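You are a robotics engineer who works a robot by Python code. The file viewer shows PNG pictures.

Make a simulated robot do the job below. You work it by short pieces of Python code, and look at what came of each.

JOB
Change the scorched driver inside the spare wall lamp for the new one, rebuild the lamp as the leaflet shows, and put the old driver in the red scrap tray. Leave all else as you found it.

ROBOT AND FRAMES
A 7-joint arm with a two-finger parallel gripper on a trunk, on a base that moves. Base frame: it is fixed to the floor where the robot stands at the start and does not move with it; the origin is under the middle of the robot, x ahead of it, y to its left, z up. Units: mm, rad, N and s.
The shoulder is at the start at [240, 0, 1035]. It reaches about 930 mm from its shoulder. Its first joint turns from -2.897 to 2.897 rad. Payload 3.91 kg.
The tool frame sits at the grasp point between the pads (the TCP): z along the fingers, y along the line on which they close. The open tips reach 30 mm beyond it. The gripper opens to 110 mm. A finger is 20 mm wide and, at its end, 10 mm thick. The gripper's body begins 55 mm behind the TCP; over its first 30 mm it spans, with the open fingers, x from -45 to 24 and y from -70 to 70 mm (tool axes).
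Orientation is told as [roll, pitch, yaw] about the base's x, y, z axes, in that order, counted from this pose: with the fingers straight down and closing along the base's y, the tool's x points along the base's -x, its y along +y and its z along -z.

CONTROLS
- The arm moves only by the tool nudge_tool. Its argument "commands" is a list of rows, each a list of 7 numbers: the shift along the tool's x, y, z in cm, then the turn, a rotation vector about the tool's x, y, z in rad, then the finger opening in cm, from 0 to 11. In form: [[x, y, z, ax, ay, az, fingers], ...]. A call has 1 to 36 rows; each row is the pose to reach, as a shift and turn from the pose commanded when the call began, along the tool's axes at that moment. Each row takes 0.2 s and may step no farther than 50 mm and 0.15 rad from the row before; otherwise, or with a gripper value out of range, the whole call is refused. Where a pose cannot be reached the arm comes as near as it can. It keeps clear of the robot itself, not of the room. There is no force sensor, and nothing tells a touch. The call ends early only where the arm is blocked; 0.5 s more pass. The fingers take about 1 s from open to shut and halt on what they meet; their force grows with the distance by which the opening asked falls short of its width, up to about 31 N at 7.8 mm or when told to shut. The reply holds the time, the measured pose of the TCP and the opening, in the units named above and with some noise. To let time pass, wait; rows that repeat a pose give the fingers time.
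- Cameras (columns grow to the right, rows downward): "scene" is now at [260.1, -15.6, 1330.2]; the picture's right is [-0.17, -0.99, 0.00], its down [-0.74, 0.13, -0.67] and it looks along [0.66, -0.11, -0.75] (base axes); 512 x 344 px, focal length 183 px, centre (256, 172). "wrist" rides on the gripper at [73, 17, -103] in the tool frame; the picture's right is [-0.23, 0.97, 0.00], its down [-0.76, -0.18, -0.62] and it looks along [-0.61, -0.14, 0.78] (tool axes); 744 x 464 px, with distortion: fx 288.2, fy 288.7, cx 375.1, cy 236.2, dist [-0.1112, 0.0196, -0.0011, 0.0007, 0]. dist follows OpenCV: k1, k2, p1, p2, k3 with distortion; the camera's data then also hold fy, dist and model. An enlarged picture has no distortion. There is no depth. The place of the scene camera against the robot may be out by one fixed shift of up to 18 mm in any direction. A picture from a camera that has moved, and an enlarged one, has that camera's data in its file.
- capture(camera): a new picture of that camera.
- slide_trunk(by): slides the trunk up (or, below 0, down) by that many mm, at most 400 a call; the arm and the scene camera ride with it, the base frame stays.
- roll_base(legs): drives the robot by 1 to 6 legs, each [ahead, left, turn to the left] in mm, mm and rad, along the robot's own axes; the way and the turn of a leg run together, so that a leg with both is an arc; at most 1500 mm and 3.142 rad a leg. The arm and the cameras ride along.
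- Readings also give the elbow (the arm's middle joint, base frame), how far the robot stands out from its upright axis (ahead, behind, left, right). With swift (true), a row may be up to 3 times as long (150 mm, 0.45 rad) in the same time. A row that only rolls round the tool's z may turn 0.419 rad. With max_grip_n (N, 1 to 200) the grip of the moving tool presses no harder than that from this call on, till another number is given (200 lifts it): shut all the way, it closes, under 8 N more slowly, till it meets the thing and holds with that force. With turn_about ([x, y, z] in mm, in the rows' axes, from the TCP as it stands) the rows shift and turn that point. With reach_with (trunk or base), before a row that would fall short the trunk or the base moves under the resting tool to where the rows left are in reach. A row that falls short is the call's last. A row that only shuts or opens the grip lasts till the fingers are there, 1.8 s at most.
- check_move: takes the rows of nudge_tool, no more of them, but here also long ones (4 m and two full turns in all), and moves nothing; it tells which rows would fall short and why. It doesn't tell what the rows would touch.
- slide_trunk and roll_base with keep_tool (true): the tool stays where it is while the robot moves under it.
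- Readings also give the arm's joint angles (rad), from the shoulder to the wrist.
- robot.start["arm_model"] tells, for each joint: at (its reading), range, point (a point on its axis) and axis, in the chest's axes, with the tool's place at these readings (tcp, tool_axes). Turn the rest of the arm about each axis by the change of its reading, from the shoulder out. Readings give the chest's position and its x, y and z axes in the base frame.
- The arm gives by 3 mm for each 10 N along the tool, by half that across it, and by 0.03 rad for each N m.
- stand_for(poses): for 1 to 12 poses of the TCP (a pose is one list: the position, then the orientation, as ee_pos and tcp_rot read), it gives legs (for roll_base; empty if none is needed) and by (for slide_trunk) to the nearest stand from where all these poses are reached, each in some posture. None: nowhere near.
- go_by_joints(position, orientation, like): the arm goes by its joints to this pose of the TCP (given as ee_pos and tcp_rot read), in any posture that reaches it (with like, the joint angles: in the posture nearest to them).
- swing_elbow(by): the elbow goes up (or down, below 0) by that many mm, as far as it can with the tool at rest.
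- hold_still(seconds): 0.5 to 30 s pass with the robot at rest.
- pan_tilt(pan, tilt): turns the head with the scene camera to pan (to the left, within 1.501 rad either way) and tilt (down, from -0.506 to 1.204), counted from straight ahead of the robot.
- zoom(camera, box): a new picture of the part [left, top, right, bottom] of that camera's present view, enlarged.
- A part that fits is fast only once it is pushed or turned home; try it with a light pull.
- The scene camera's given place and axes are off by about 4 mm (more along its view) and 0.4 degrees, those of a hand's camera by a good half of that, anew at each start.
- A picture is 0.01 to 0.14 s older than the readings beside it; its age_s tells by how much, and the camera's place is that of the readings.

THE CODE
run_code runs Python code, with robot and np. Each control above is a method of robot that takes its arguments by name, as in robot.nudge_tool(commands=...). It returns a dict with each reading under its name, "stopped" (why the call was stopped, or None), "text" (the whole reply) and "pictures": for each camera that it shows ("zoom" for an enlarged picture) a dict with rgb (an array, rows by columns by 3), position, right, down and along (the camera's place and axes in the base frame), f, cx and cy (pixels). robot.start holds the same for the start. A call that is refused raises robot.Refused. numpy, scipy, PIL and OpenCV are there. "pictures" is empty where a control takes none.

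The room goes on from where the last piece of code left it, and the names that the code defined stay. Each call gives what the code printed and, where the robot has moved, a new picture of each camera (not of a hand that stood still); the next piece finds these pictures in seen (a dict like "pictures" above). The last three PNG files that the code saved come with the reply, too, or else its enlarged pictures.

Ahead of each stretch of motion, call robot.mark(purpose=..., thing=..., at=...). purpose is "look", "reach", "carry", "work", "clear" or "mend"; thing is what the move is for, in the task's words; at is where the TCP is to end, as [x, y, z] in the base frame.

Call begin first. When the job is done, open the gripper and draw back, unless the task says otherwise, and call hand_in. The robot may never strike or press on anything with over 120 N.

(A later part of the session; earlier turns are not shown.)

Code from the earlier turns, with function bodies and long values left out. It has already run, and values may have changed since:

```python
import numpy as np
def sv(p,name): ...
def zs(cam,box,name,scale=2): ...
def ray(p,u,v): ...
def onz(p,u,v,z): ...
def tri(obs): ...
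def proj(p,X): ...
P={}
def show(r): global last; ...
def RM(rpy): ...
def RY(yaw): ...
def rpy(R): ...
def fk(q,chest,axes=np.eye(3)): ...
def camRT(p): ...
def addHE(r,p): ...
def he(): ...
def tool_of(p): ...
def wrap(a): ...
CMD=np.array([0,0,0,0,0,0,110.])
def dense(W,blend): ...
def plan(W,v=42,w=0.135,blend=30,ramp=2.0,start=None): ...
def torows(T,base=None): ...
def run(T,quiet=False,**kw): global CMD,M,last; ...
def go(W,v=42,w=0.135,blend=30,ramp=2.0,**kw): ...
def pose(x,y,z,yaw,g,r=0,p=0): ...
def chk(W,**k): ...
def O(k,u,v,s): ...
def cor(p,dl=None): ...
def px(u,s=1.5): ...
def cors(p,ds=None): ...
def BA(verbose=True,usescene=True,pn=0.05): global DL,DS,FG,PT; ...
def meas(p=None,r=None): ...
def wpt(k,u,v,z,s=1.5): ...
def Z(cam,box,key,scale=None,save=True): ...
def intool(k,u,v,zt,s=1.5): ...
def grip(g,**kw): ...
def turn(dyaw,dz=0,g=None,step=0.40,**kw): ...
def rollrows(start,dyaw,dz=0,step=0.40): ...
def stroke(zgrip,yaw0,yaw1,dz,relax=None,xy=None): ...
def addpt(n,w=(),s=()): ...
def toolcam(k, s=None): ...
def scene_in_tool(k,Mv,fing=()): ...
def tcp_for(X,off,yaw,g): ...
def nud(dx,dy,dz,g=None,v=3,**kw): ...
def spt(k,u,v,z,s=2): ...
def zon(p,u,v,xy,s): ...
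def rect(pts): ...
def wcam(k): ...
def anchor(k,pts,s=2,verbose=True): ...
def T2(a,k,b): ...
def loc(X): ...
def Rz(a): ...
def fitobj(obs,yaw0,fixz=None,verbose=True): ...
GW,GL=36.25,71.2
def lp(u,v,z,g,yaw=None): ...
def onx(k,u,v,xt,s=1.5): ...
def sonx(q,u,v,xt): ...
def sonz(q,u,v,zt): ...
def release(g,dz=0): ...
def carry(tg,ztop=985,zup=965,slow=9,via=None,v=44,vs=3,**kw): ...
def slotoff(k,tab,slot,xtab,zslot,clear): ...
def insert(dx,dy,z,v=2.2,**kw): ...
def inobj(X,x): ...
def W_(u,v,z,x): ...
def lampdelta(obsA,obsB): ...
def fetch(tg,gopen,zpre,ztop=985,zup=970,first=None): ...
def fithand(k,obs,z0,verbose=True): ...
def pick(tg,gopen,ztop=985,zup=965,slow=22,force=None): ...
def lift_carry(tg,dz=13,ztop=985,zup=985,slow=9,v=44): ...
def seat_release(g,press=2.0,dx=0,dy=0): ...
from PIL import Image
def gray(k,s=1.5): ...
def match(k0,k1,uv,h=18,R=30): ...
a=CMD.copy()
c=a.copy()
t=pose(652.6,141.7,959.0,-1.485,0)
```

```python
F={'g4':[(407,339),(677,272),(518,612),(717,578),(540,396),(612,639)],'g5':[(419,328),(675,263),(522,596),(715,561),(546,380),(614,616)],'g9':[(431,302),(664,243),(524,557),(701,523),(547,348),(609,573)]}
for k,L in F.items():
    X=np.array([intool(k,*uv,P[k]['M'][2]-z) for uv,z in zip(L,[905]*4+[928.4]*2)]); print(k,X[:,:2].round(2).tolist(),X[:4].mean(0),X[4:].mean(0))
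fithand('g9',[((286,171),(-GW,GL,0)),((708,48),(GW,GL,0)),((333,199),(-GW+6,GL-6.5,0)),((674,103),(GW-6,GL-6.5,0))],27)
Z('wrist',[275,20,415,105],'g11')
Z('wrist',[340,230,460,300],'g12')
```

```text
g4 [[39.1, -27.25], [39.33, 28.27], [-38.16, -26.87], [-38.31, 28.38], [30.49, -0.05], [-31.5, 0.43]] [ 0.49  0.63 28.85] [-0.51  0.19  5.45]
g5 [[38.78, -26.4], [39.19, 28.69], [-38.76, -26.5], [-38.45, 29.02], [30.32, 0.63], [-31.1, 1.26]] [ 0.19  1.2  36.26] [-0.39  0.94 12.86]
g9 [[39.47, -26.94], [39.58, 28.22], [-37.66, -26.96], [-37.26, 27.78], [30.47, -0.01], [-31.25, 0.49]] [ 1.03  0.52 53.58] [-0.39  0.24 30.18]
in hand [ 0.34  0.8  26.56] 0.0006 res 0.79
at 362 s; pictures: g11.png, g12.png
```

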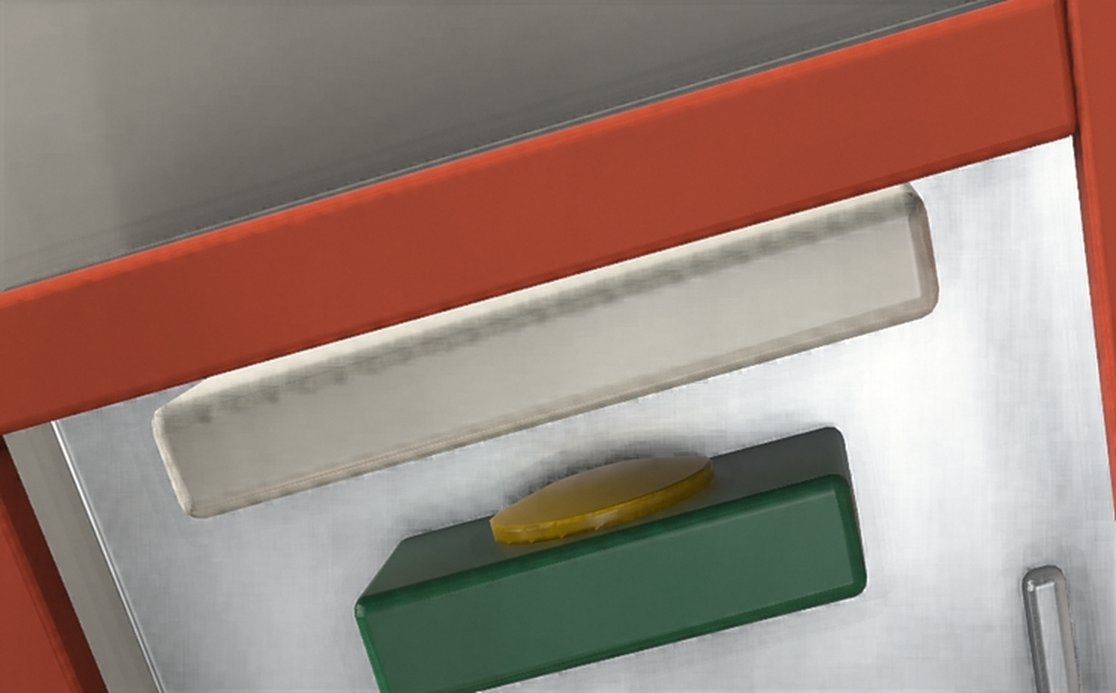

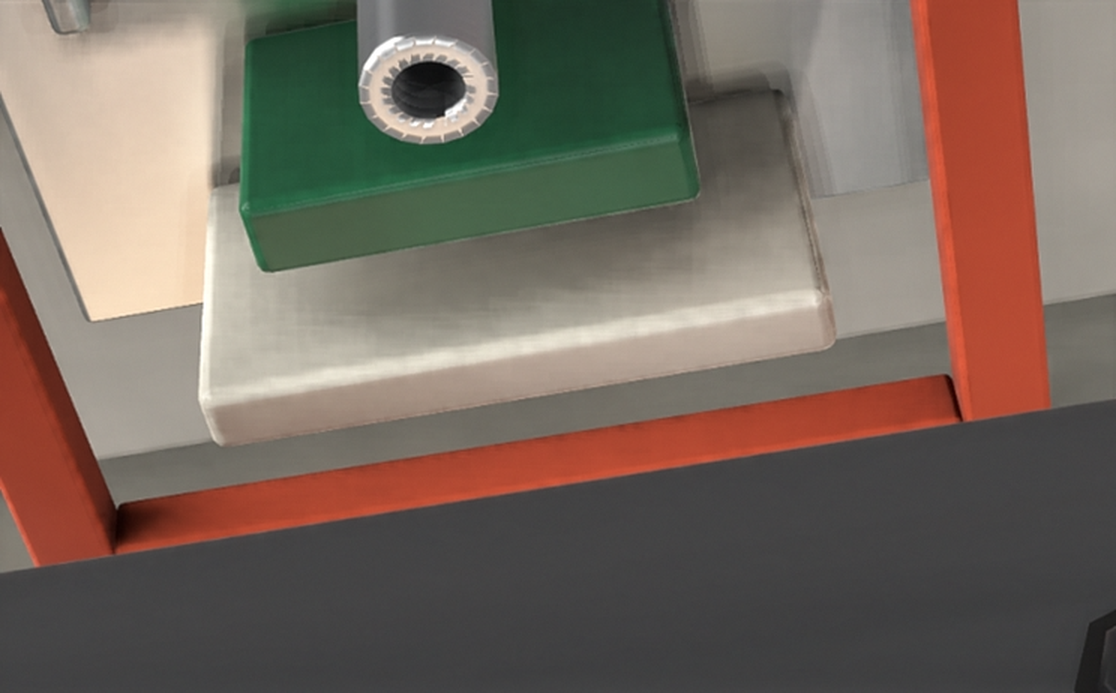

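```python
zl=P['g11']['M'][2]-925.0
print('near gasket',[intool('g11',*uv,26.8).round(2) for uv in [(6,433),(1074,135)]])
print('near lens',[intool('g11',*uv,zl+.5).round(2) for uv in [(151,412),(924,196),(190,520),(940,313)]])
print('far gasket',[intool('g12',*uv,30.8).round(2) for uv in [(120,505),(948,374)]])
print('far lens',[intool('g12',*uv,zl+.3).round(2) for uv in [(217,448),(836,346),(200,400),(828,293)]])
```

```text
near gasket [array([ 65.41, -28.23,  26.8 ]), array([65.29, 30.99, 26.8 ])]
near lens [array([ 64.07, -22.18,  34.08]), array([64.04, 23.35, 34.08]), array([ 58.38, -22.23,  34.08]), array([58.54, 23.24, 34.08])]
far gasket [array([-65.21, -29.51,  30.8 ]), array([-65.21,  30.66,  30.8 ])]
far lens [array([-64.11, -22.  ,  33.88]), array([-63.85,  23.44,  33.88]), array([-59.  , -21.95,  33.88]), array([-58.57,  23.45,  33.88])]
at 362 s; pictures: none, as the robot has not moved
```

```python
t=CMD.copy(); t[2]=937.3; t[0]+=0.2
go([t],v=4,ramp=0)
Z('wrist',[230,0,500,290],'g13')
Z('scene',[45,205,141,270],'g14')
```

```text
t 363.4 at [652.59 140.93 937.73] rot [0.0005, -0.0001, -1.4828] err [-0.21 -0.77  0.43] [ 0.5 -0.1  2.2] grip 72.5 q [0.11, 1.885, -1.484, 1.969, -1.248, 1.527, 0.206]
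at 363 s; pictures: scene, wrist, g13.png, g14.png
```

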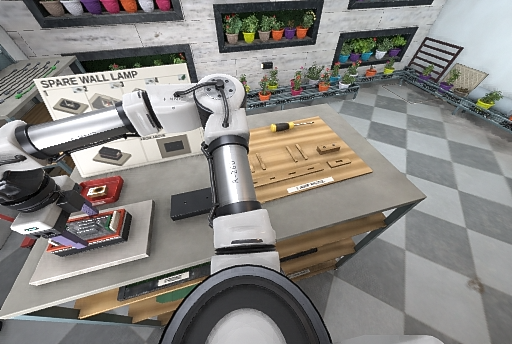

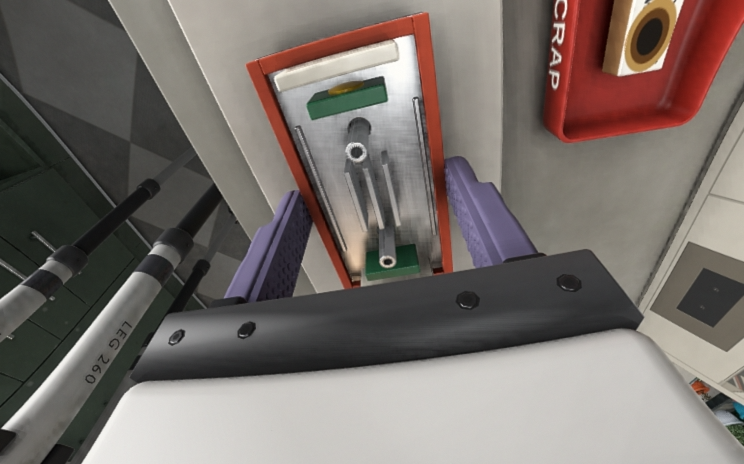

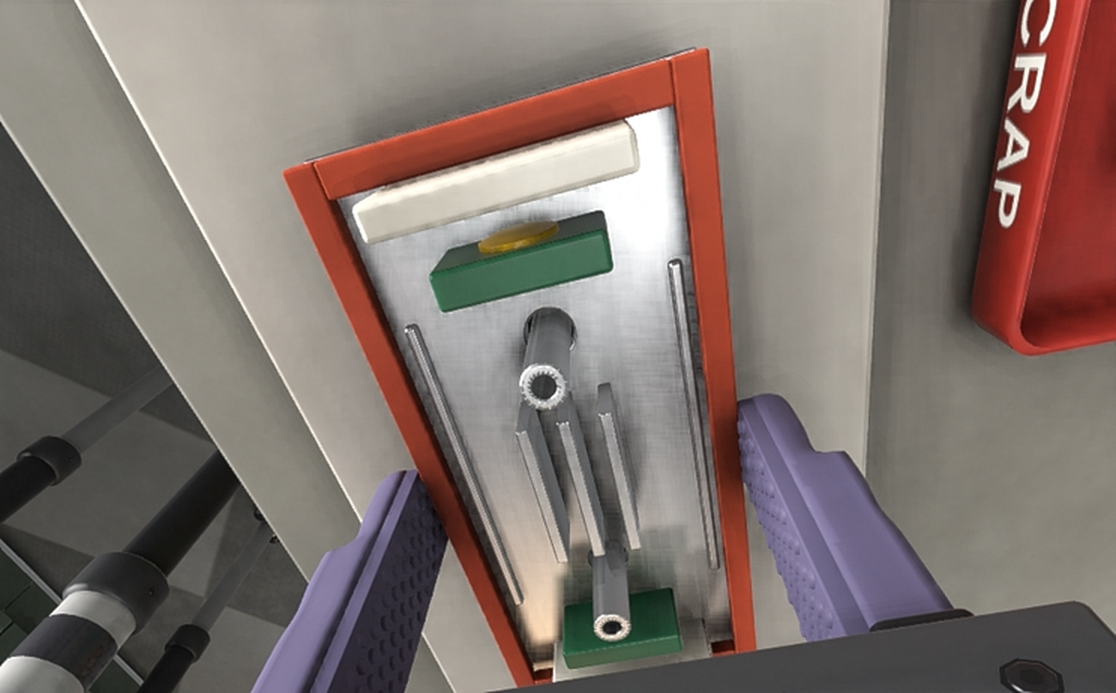

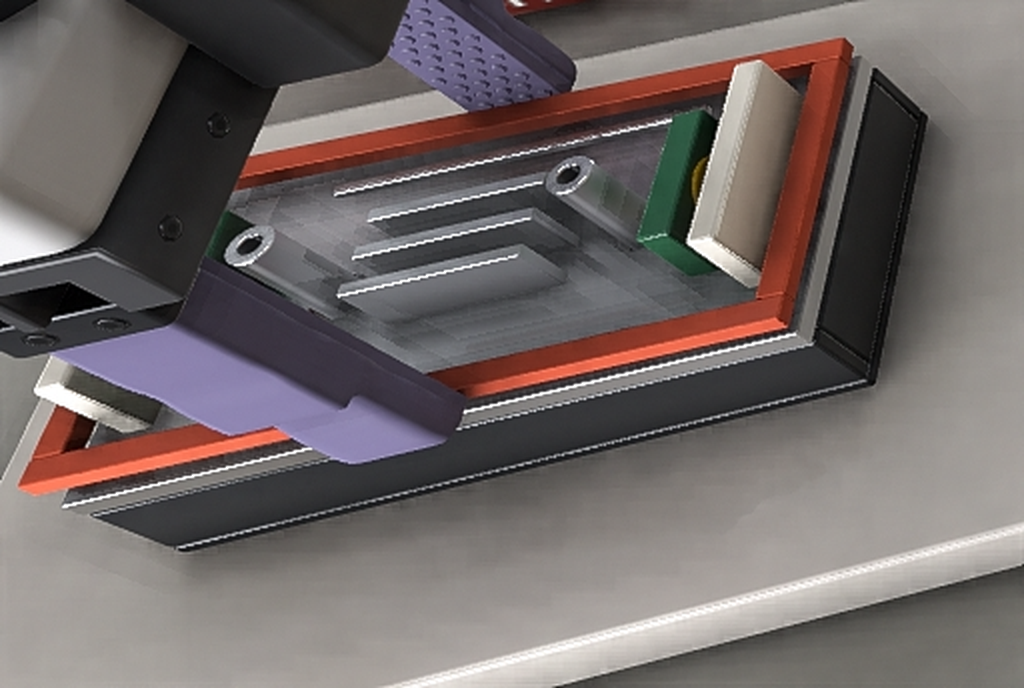

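```python
F={'g13':[(412,328),(674,263),(519,601),(714,566),(543,386),(612,627)]}
for k,L in F.items():
    X=np.array([intool(k,*uv,P[k]['M'][2]-z) for uv,z in zip(L,[905]*4+[928.4]*2)]); print(k,X[:,:2].round(2).tolist(),X[:4].mean(0),X[4:].mean(0))
fithand('g13',[((283,171),(-GW,GL,0)),((708,48),(GW,GL,0)),((331,199),(-GW+6,GL-6.5,0)),((674,104),(GW-6,GL-6.5,0))],27)
Z('wrist',[265,10,425,110],'g15')
```

```text
g13 [[39.98, -26.68], [40.1, 28.23], [-37.51, -26.72], [-37.25, 28.31], [30.67, 0.34], [-31.31, 0.6]] [ 1.33  0.79 32.73] [-0.32  0.47  9.33]
in hand [ 0.39  0.55 25.74] 0.0029 res 0.69
at 363 s; pictures: g15.png
```

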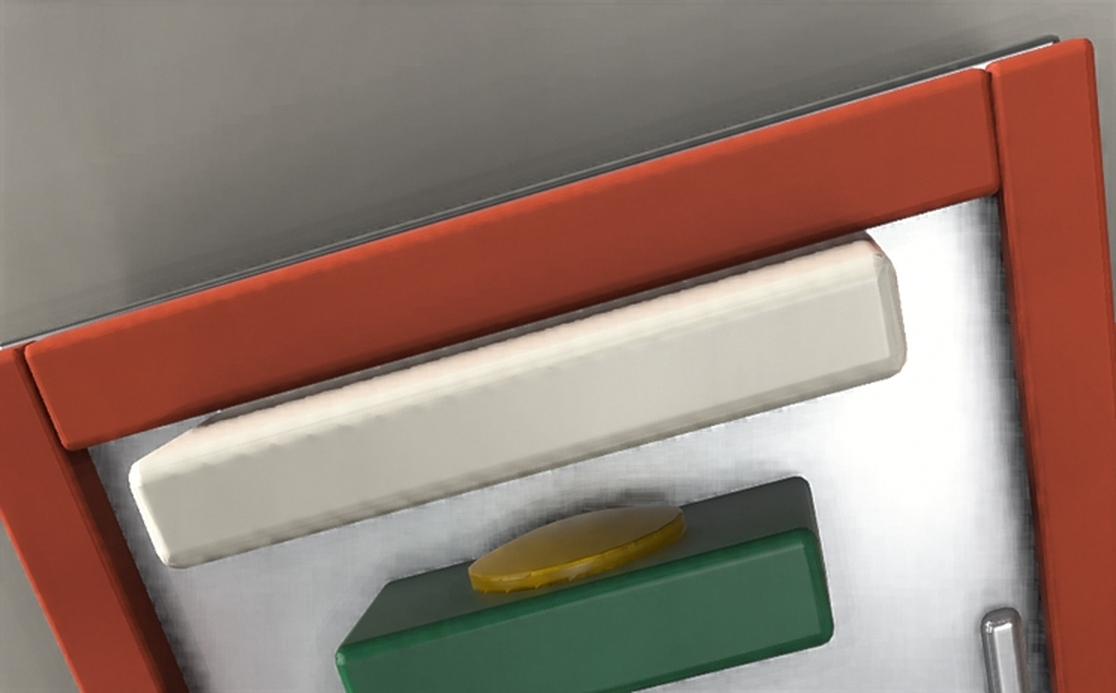

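```python
insert(0.6,0.1,932.2,v=1.6)
Z('wrist',[230,0,500,290],'g16')
Z('scene',[45,205,141,270],'g17')
```

```text
t 364.6 at [653.04 142.48 933.37] rot [-0.0018, -0.0058, -1.4842] err [0.19 0.17 1.17] [-1.8 -5.8  0.8] grip 72.5 q [0.105, 1.881, -1.496, 1.965, -1.253, 1.525, 0.206]
at 365 s; pictures: scene, wrist, g16.png, g17.png
```

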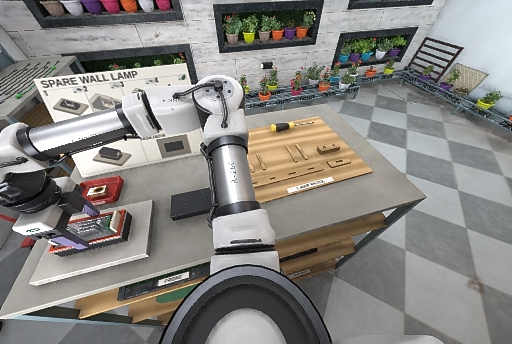

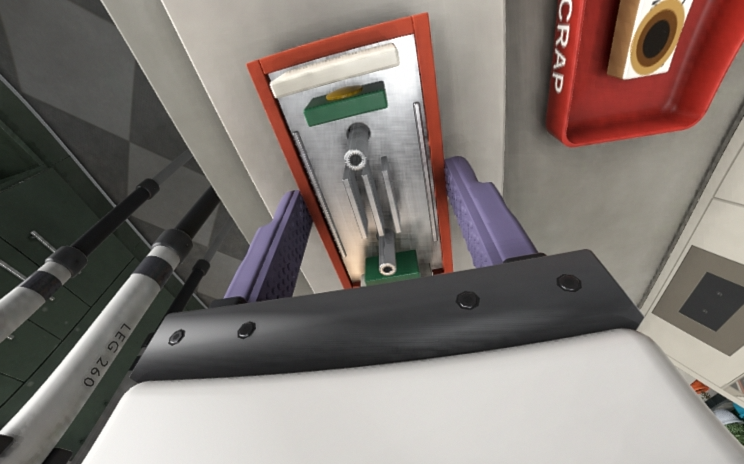

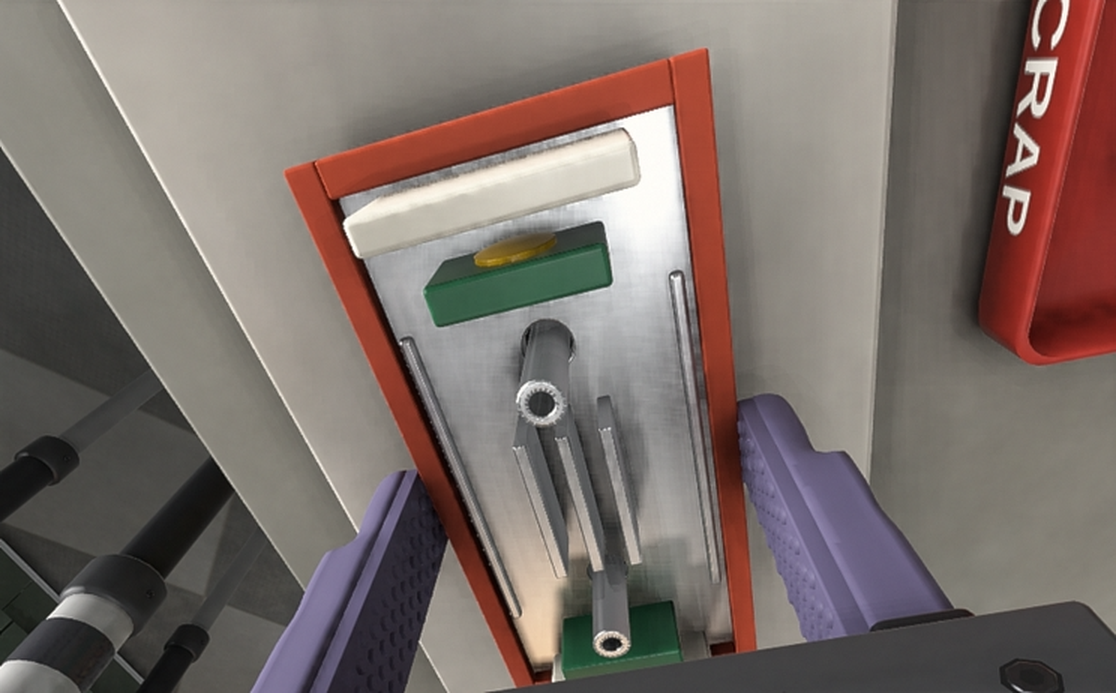

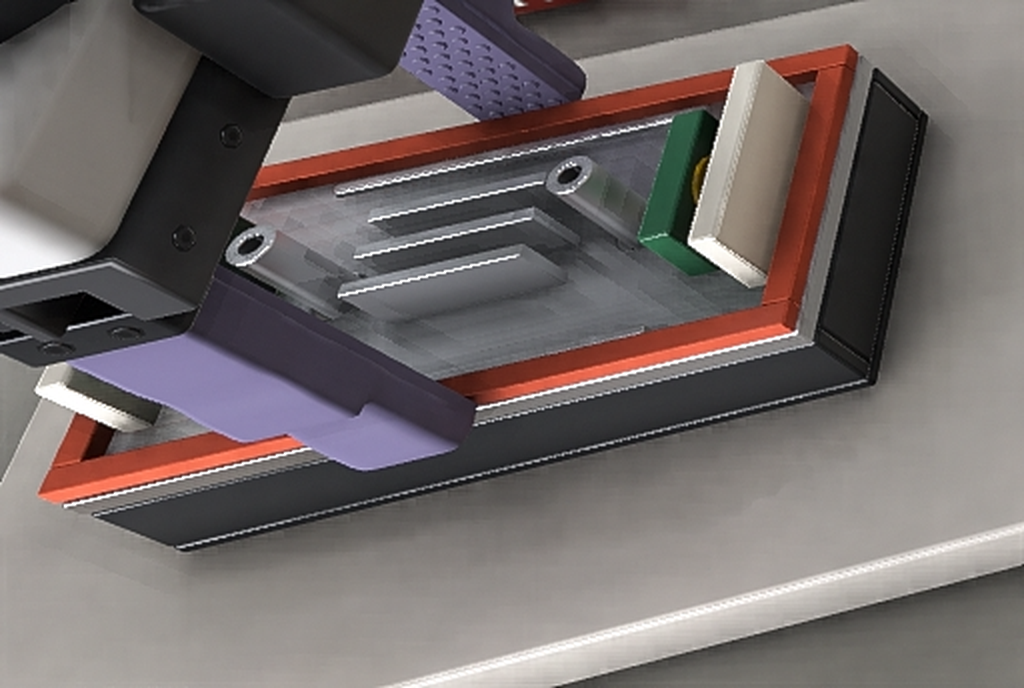

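```python
nud(-0.7,0,0.5,v=1)
Z('wrist',[230,0,500,290],'g18')
Z('scene',[45,205,141,270],'g19')
```

```text
t 365.1 at [653.73 140.62 932.51] rot [-0.0005, -0.0033, -1.4846] err [ 0.82 -0.99 -0.19] [-0.5 -3.3  0.4] grip 72.5 q [0.11, 1.88, -1.492, 1.969, -1.255, 1.522, 0.206]
at 365 s; pictures: scene, wrist, g18.png, g19.png
```

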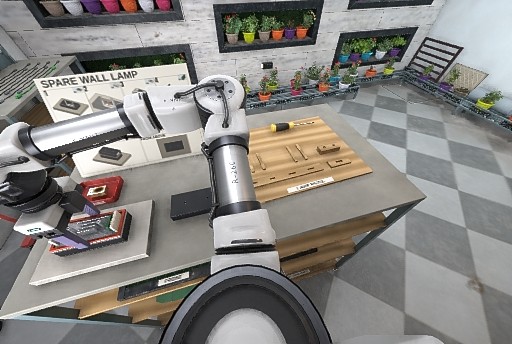

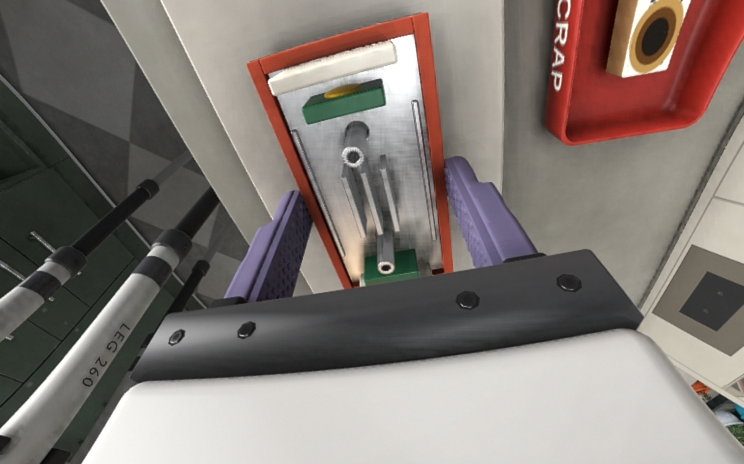

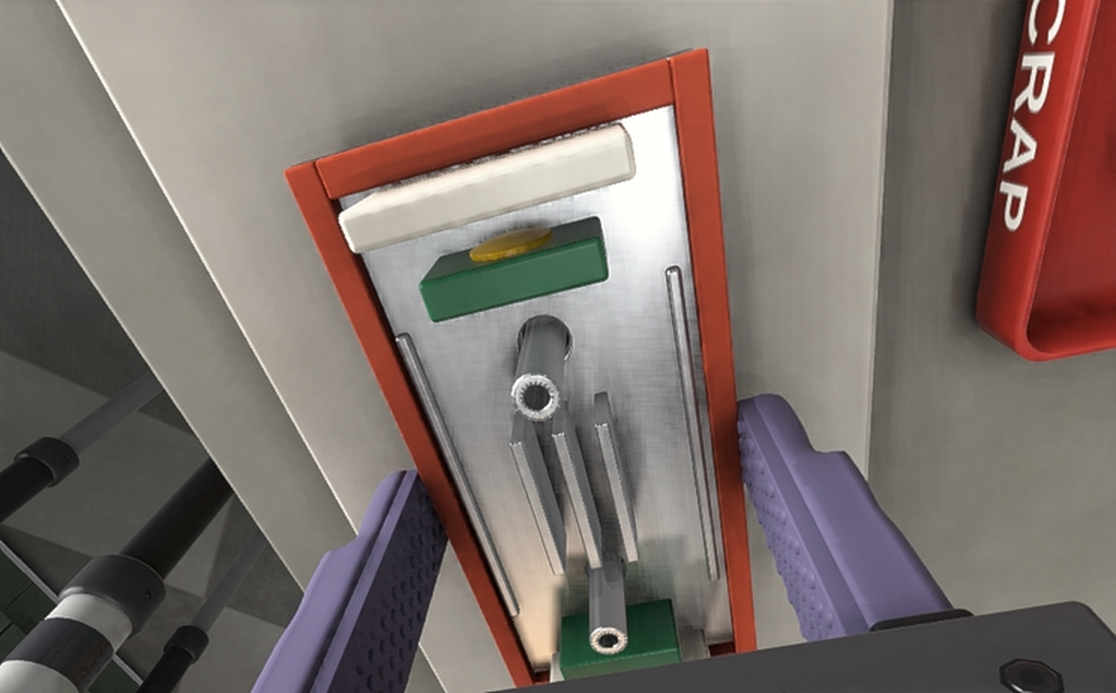

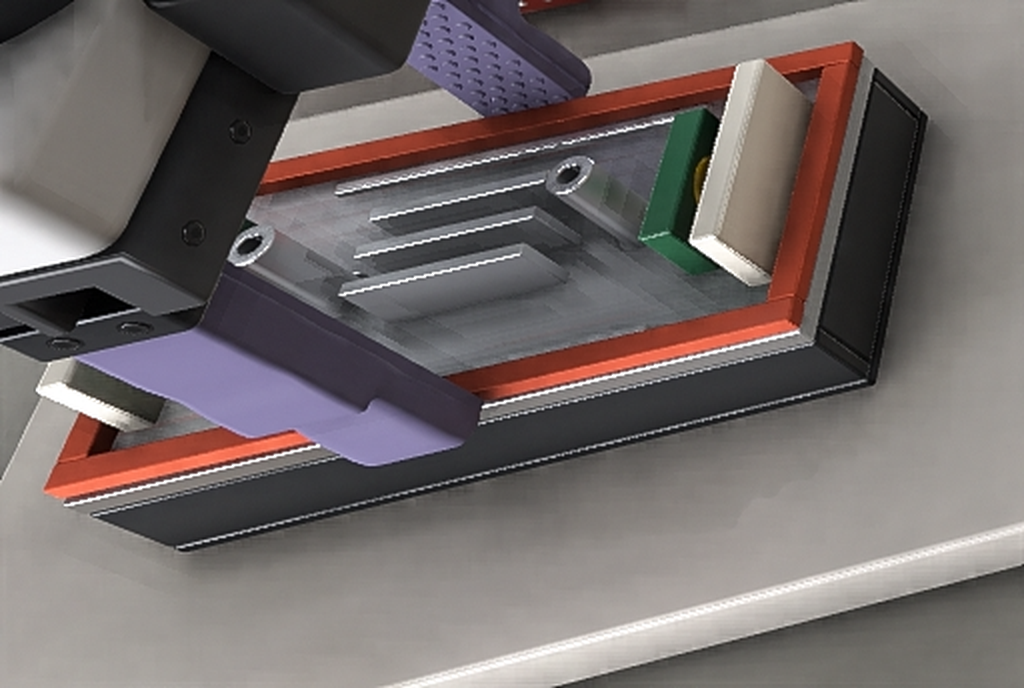

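```python
robot.mark(purpose='clear',thing='gasket',at=[652.9,141.6,968])
c=CMD.copy(); c[6]=86; r=run([c],max_grip_n=200)
if r['grip_width']>84:
    t=CMD.copy(); t[2]=972; go([t],v=16,ramp=0)
Z('wrist',[230,0,500,290],'g20')
Z('scene',[45,205,141,270],'g21')
Z('scene',[165,180,229,225],'c3')
```

```text
t 365.9 at [653.78 140.51 932.47] rot [-0.0005, -0.0035, -1.4846] err [ 0.87 -1.1  -0.23] [-0.5 -3.5  0.4] grip 86.2 q [0.11, 1.88, -1.492, 1.969, -1.255, 1.522, 0.206]
t 367.0 at [653.68 140.79 972.97] rot [-0.0008, -0.0007, -1.484] err [ 0.77 -0.81  0.97] [-0.8 -0.7  1. ] grip 86.2 q [0.117, 1.925, -1.424, 1.934, -1.187, 1.578, 0.187]
at 367 s; pictures: scene, wrist, g20.png, g21.png, c3.png
```

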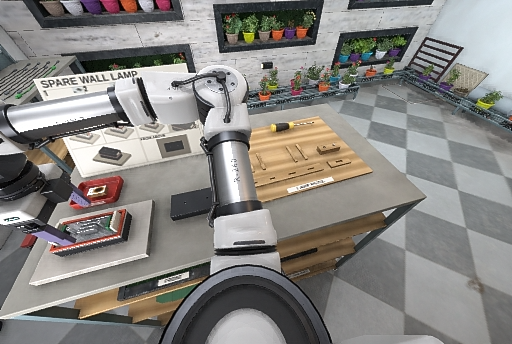

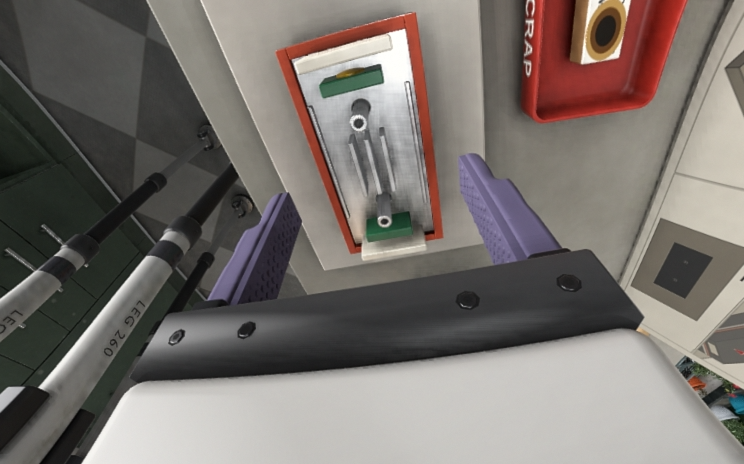

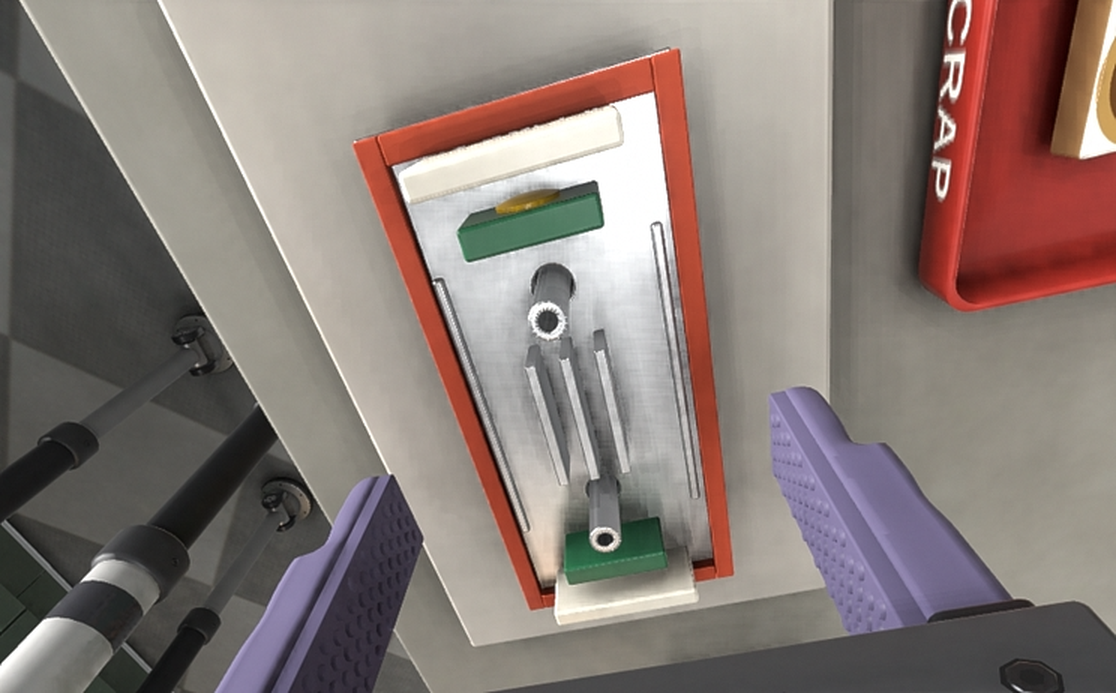

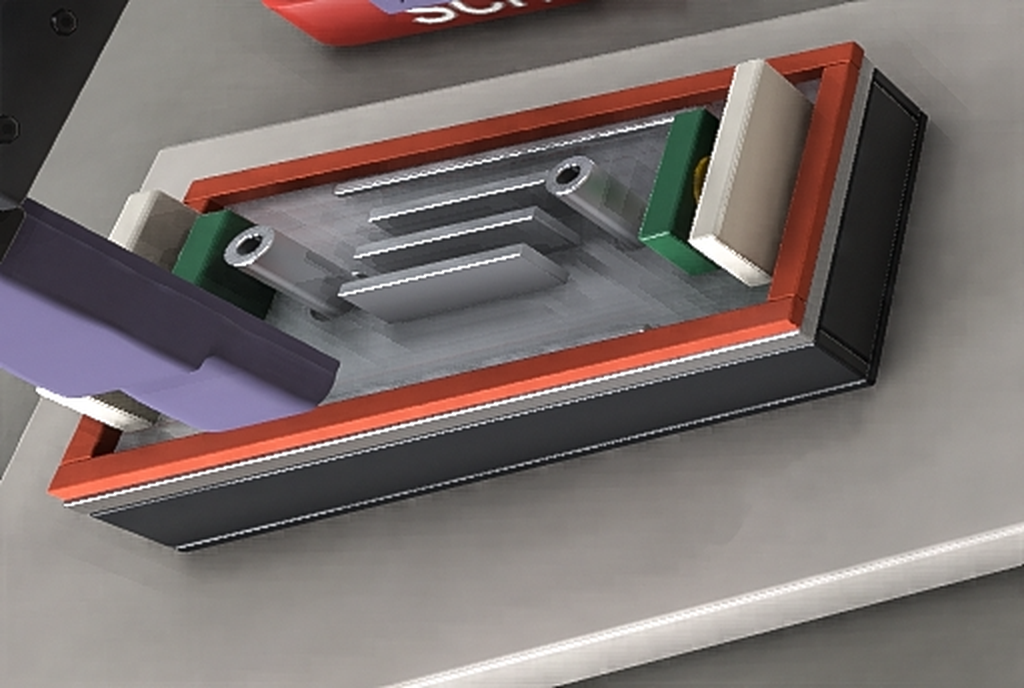

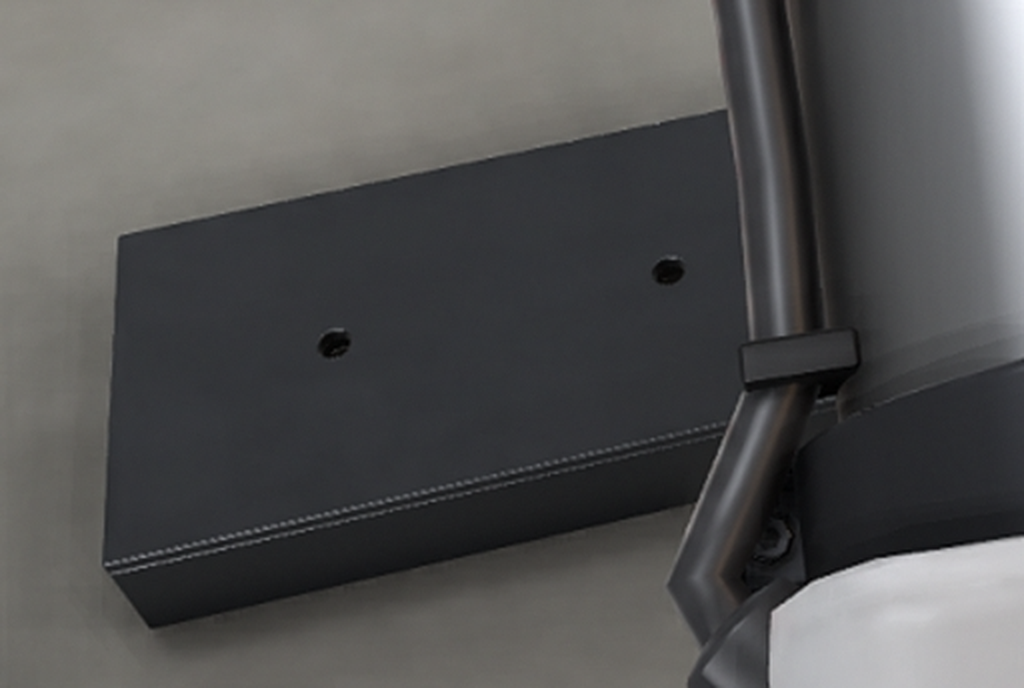

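```python
h=[spt('c3',334,343,876.3),spt('c3',668,270,876.3)]; print(h,np.mean(h,0),np.arctan2(-(h[0]-h[1])[0],(h[0]-h[1])[1]),np.linalg.norm(h[0]-h[1]))
h2=[spt('g21',251,247,928.4),spt('g21',570,176,928.4)]; print(h2,np.mean(h2,0),np.arctan2(-(h2[0]-h2[1])[0],(h2[0]-h2[1])[1]),np.linalg.norm(h2[0]-h2[1]))
print([wpt('g20',*uv,928.4) for uv in [(547,320),(605,539)]])
for k in ['cov0','cov1','cov2']:
    Image.fromarray(P[k]['rgb']).resize((1116,693)).save('ref_'+k+'.png'); print(k,P[k].get('M'),P[k]['rgb'].shape)
```

```text
[array([709.38, -70.76, 876.3 ]), array([ 714.7 , -132.18,  876.3 ])] [ 712.04 -101.47  876.3 ] 0.08633475524108941 61.644599552488906
[array([649.92, 169.55, 928.4 ]), array([655.58, 107.94, 928.4 ])] [652.75 138.74 928.4 ] 0.09149394843366787 61.86466337377815
[array([650.55, 172.54, 928.4 ]), array([656.23, 110.65, 928.4 ])]
cov0 [652.65 139.66 943.1   -0.     0.    -1.5 ] (462, 744, 3)
cov1 [653.51 140.52 985.95   0.     0.    -1.5 ] (462, 744, 3)
cov2 [712.96 -99.6  889.13  -0.    -0.    -1.5 ] (462, 744, 3)
at 367 s; pictures: ref_cov0.png, ref_cov1.png, ref_cov2.png
```

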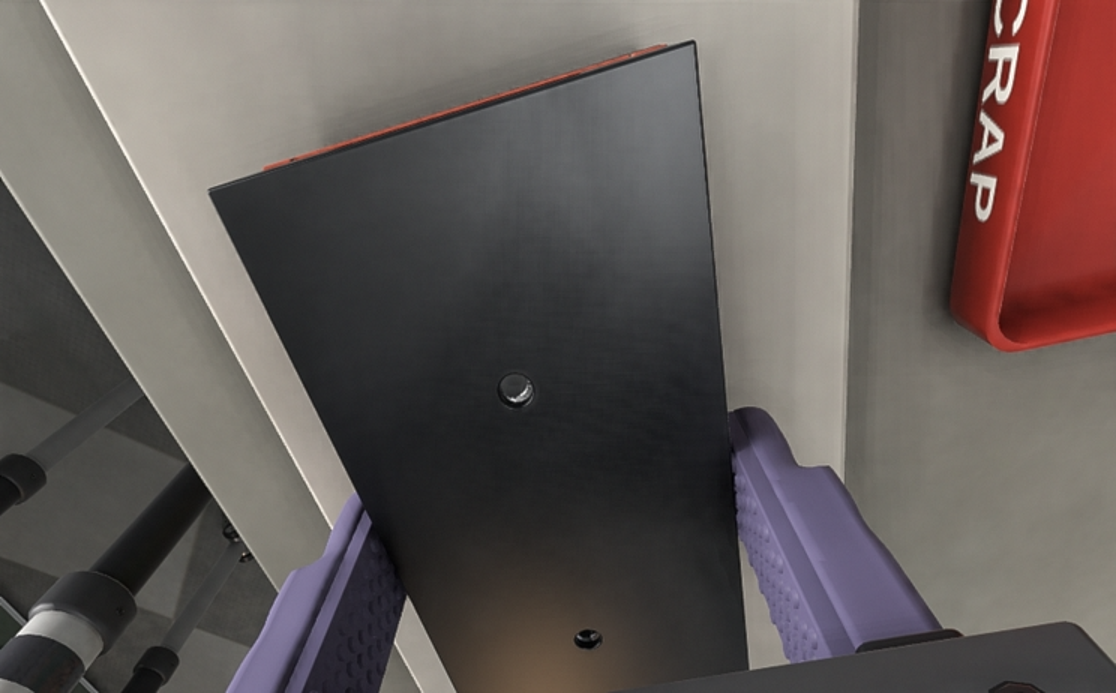

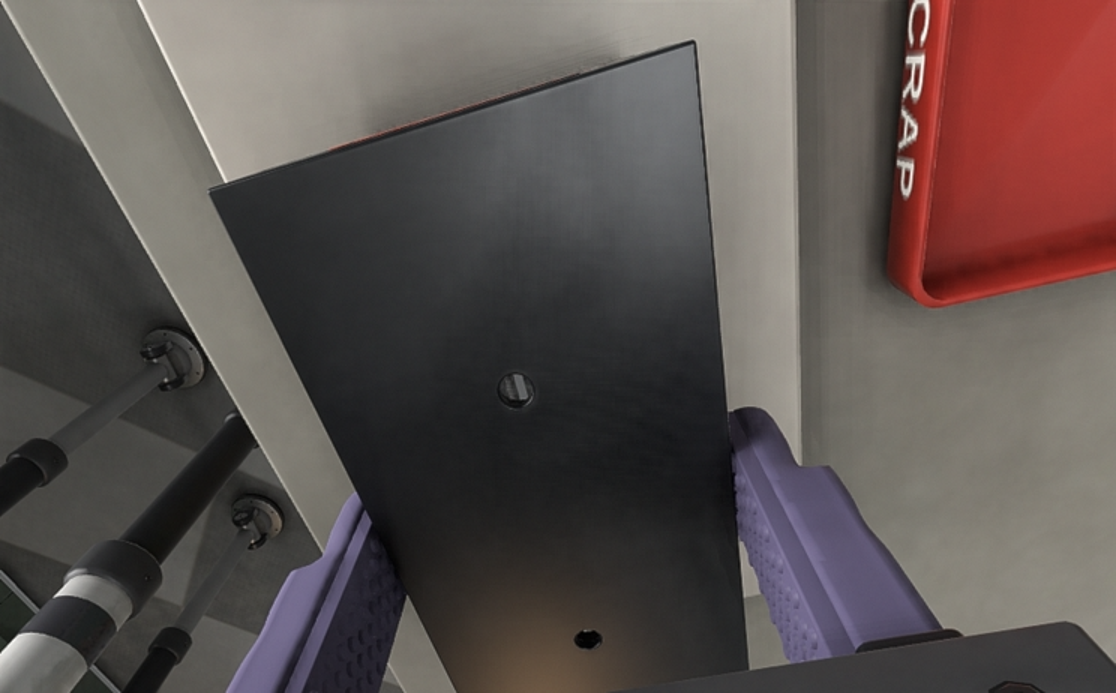

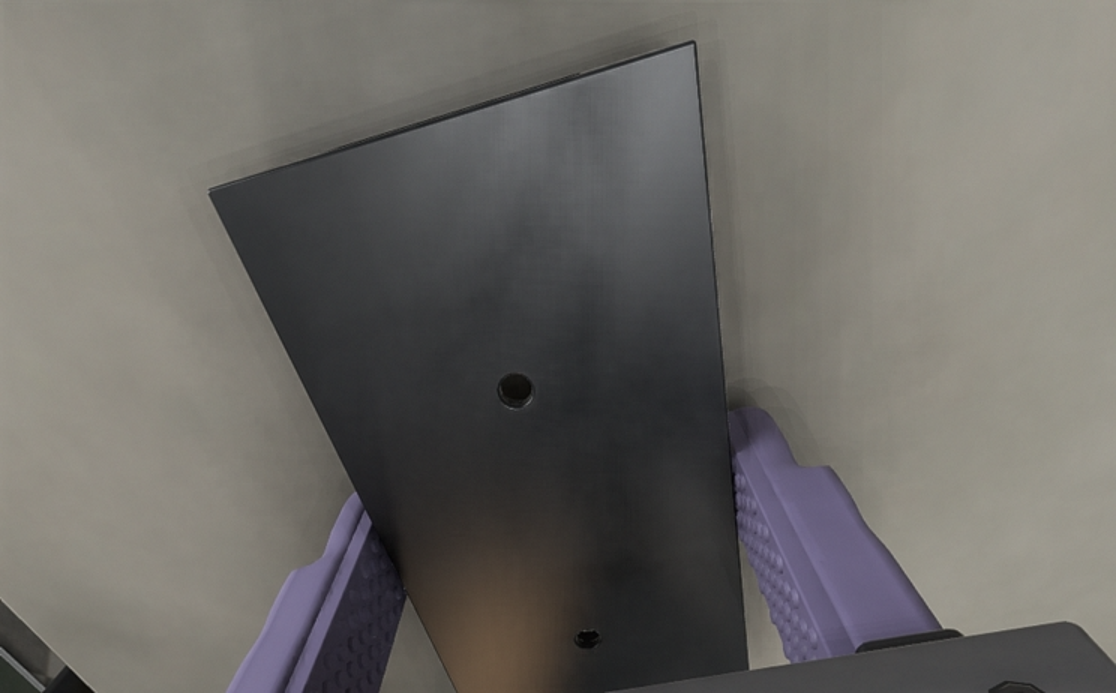

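```python
t=pose(712.5,-99.0,889.0,-1.490,86)
robot.mark(purpose='reach',thing='cover',at=t[:3].tolist())
b=CMD.copy(); b[2]=980; up=t.copy(); up[2]=975; pre=t.copy(); pre[2]+=24
run(list(plan([b,up,pre],v=42,blend=[8,40],ramp=2.2))+list(plan([t],v=9,ramp=0,start=pre)))
Z('wrist',[230,0,520,280],'c4')
fithand('cov0',[((210,192),(-GW,GL,0)),((695,43),(GW,GL,0)),((516,390),(0,31,0)),((588,638),(0,-31,0))],12)
```

```text
t 369.9 at [713.01 -99.46 888.21] rot [0.0003, 0.0022, -1.4909] err [ 0.51 -0.46 -0.79] [ 0.3  2.2 -0.9] grip 86.2 q [0.848, 1.696, -1.428, 2.311, -1.381, 1.588, -0.175]
in hand [ 0.19  0.63 12.19] -0.0103 res 0.1
at 370 s; pictures: scene, wrist, c4.png
```

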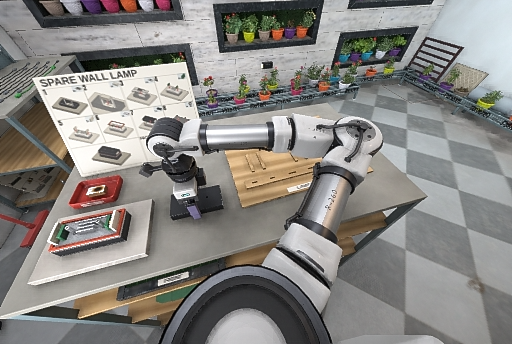

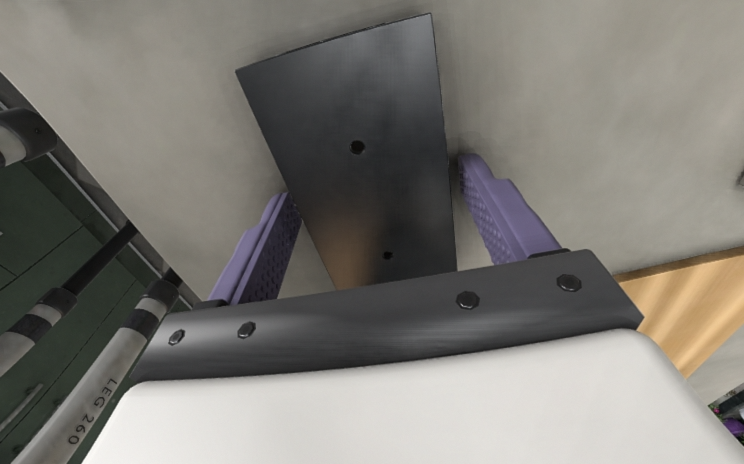

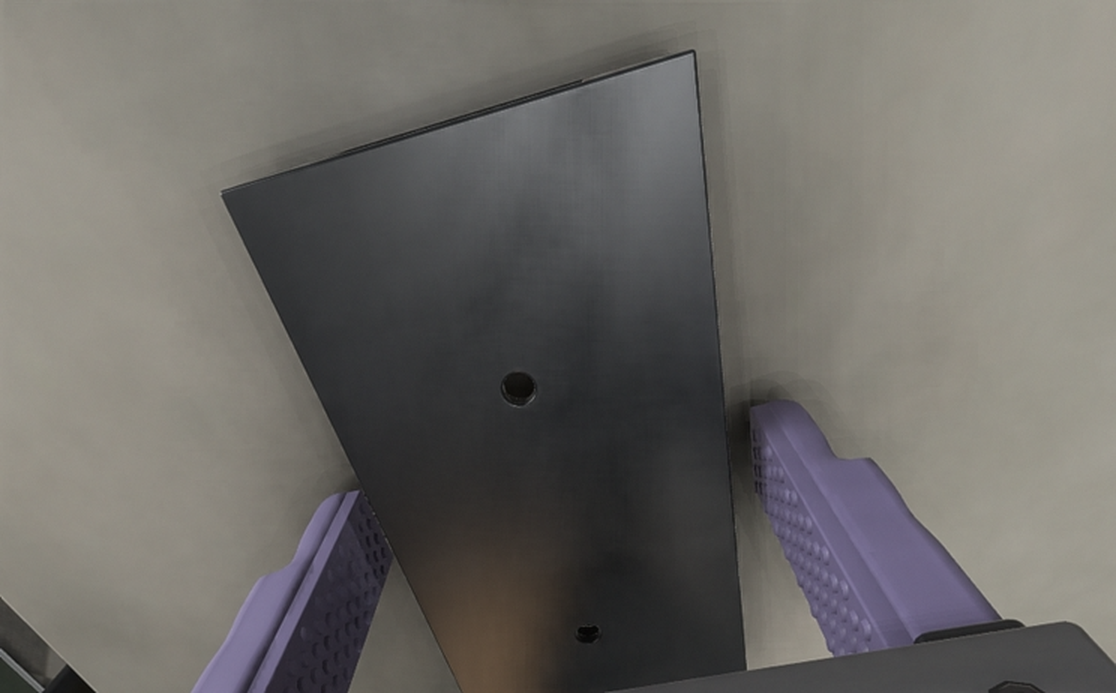

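```python
fithand('c4',[((222,195),(-GW,GL,0)),((694,53),(GW,GL,0)),((519,389),(0,31,0)),((588,634),(0,-31,0))],12)
for k in ['c4','cov0']: print(P[k]['f'],P[k]['cx'],P[k]['cy'],toolcam(k)['along'],toolcam(k)['position'])
```

```text
in hand [-0.76  0.64 14.88] -0.007 res 0.11
433.8 372.7 393.5 [-0.61 -0.14  0.78] [  72.75   18.01 -101.36]
433.8 372.7 393.5 [-0.61 -0.14  0.78] [  72.75   18.01 -101.36]
at 370 s; pictures: none, as the robot has not moved
```

```python
for zt in [873.3,876.3]:
    a=spt('c3',104,567,zt)
    for zb in [848,850,852.4,854]:
        print(zt,zb,(spt('c3',152,629,zb)-a).round(2))
Z('scene',[165,180,229,225],'c5')
```

```text
873.3 848 [  0.82   0.29 -25.3 ]
873.3 850 [ -0.34  -0.51 -23.3 ]
873.3 852.4 [ -1.72  -1.47 -20.9 ]
873.3 854 [ -2.65  -2.11 -19.3 ]
876.3 848 [  2.64   1.55 -28.3 ]
876.3 850 [  1.48   0.75 -26.3 ]
876.3 852.4 [  0.1   -0.21 -23.9 ]
876.3 854 [ -0.82  -0.85 -22.3 ]
at 370 s; pictures: c5.png
```

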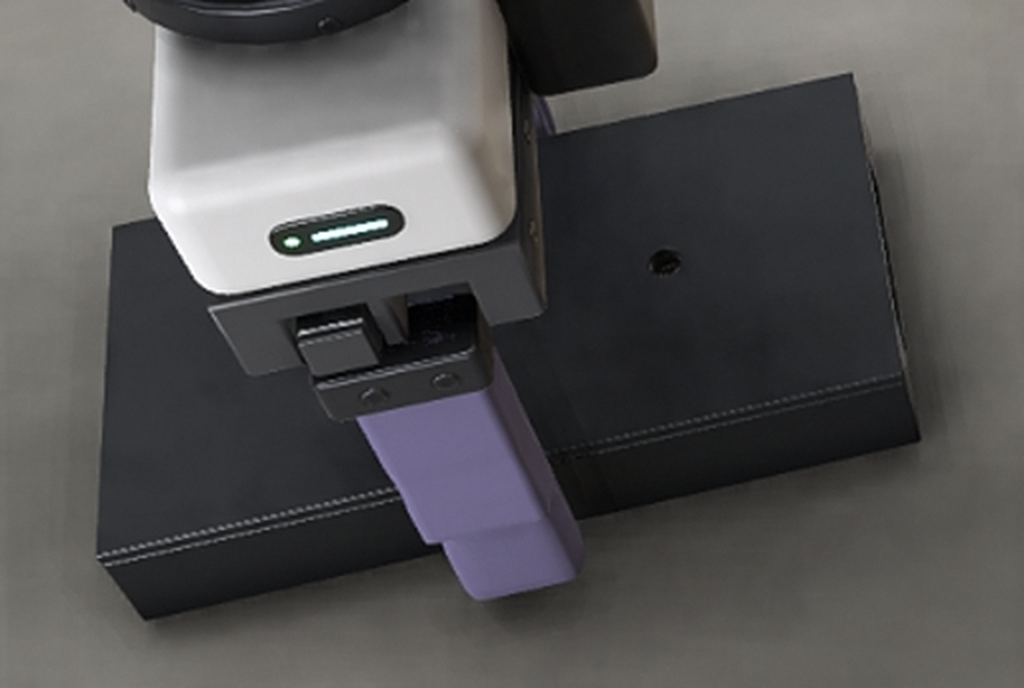

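```python
c=CMD.copy(); c[6]=0; run([c])
Z('wrist',[230,0,520,280],'c6')
```

```text
t 371.2 at [712.89 -99.35 888.06] rot [0.0001, 0.0023, -1.491] err [ 0.39 -0.35 -0.94] [ 0.1  2.3 -1. ] grip 72.7 q [0.846, 1.696, -1.428, 2.311, -1.381, 1.588, -0.175]
at 371 s; pictures: scene, wrist, c6.png
```

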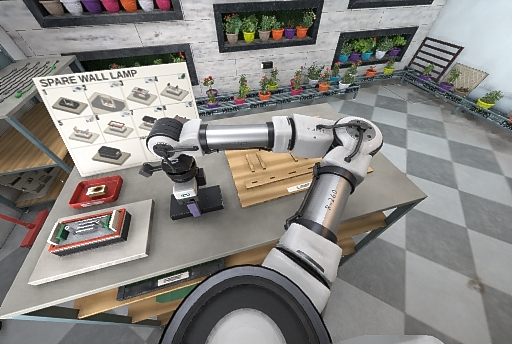

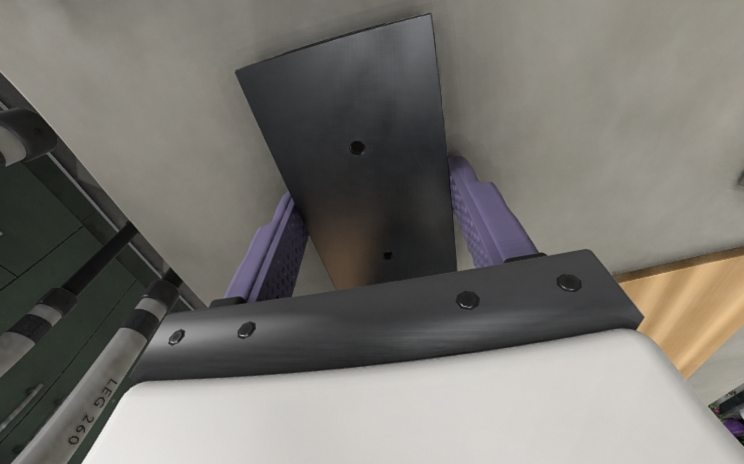

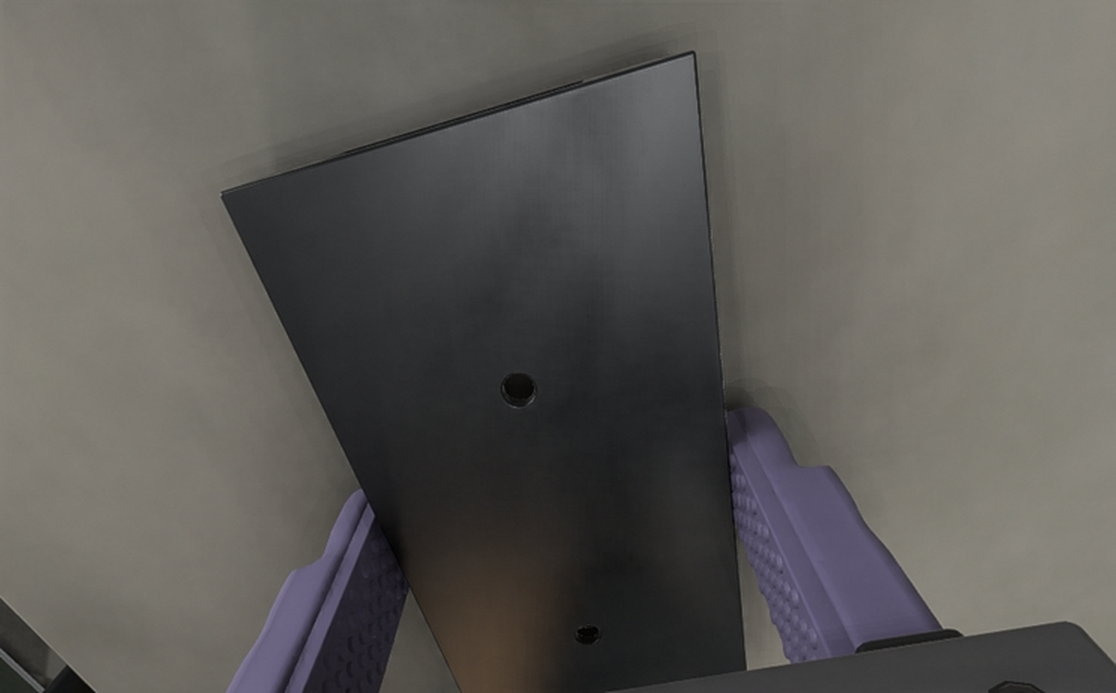

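```python
t=pose(652.6,142.4,970.0,-1.4925,0)
robot.mark(purpose='carry',thing='cover',at=[652.6,142.4,945.0])
a=CMD.copy(); a[2]+=5; b=a.copy(); b[2]=995; up=t.copy(); up[2]=995; pre=t.copy(); pre[2]+=8
run(list(plan([a],v=5,ramp=0))+list(plan([b,up,pre],v=36,blend=[40,15],ramp=2.2,start=a))+list(plan([t],v=3,ramp=0,start=pre)))
Z('wrist',[230,0,520,280],'c7')
Z('scene',[35,195,141,270],'c8')
```

```text
t 374.7 at [653.34 141.34 970.43] rot [-0.0009, 0.002, -1.4924] err [ 0.74 -1.06  0.43] [-0.9  2.   0.1] grip 72.7 q [0.108, 1.888, -1.405, 1.934, -1.215, 1.604, 0.208]
at 375 s; pictures: scene, wrist, c7.png, c8.png
```

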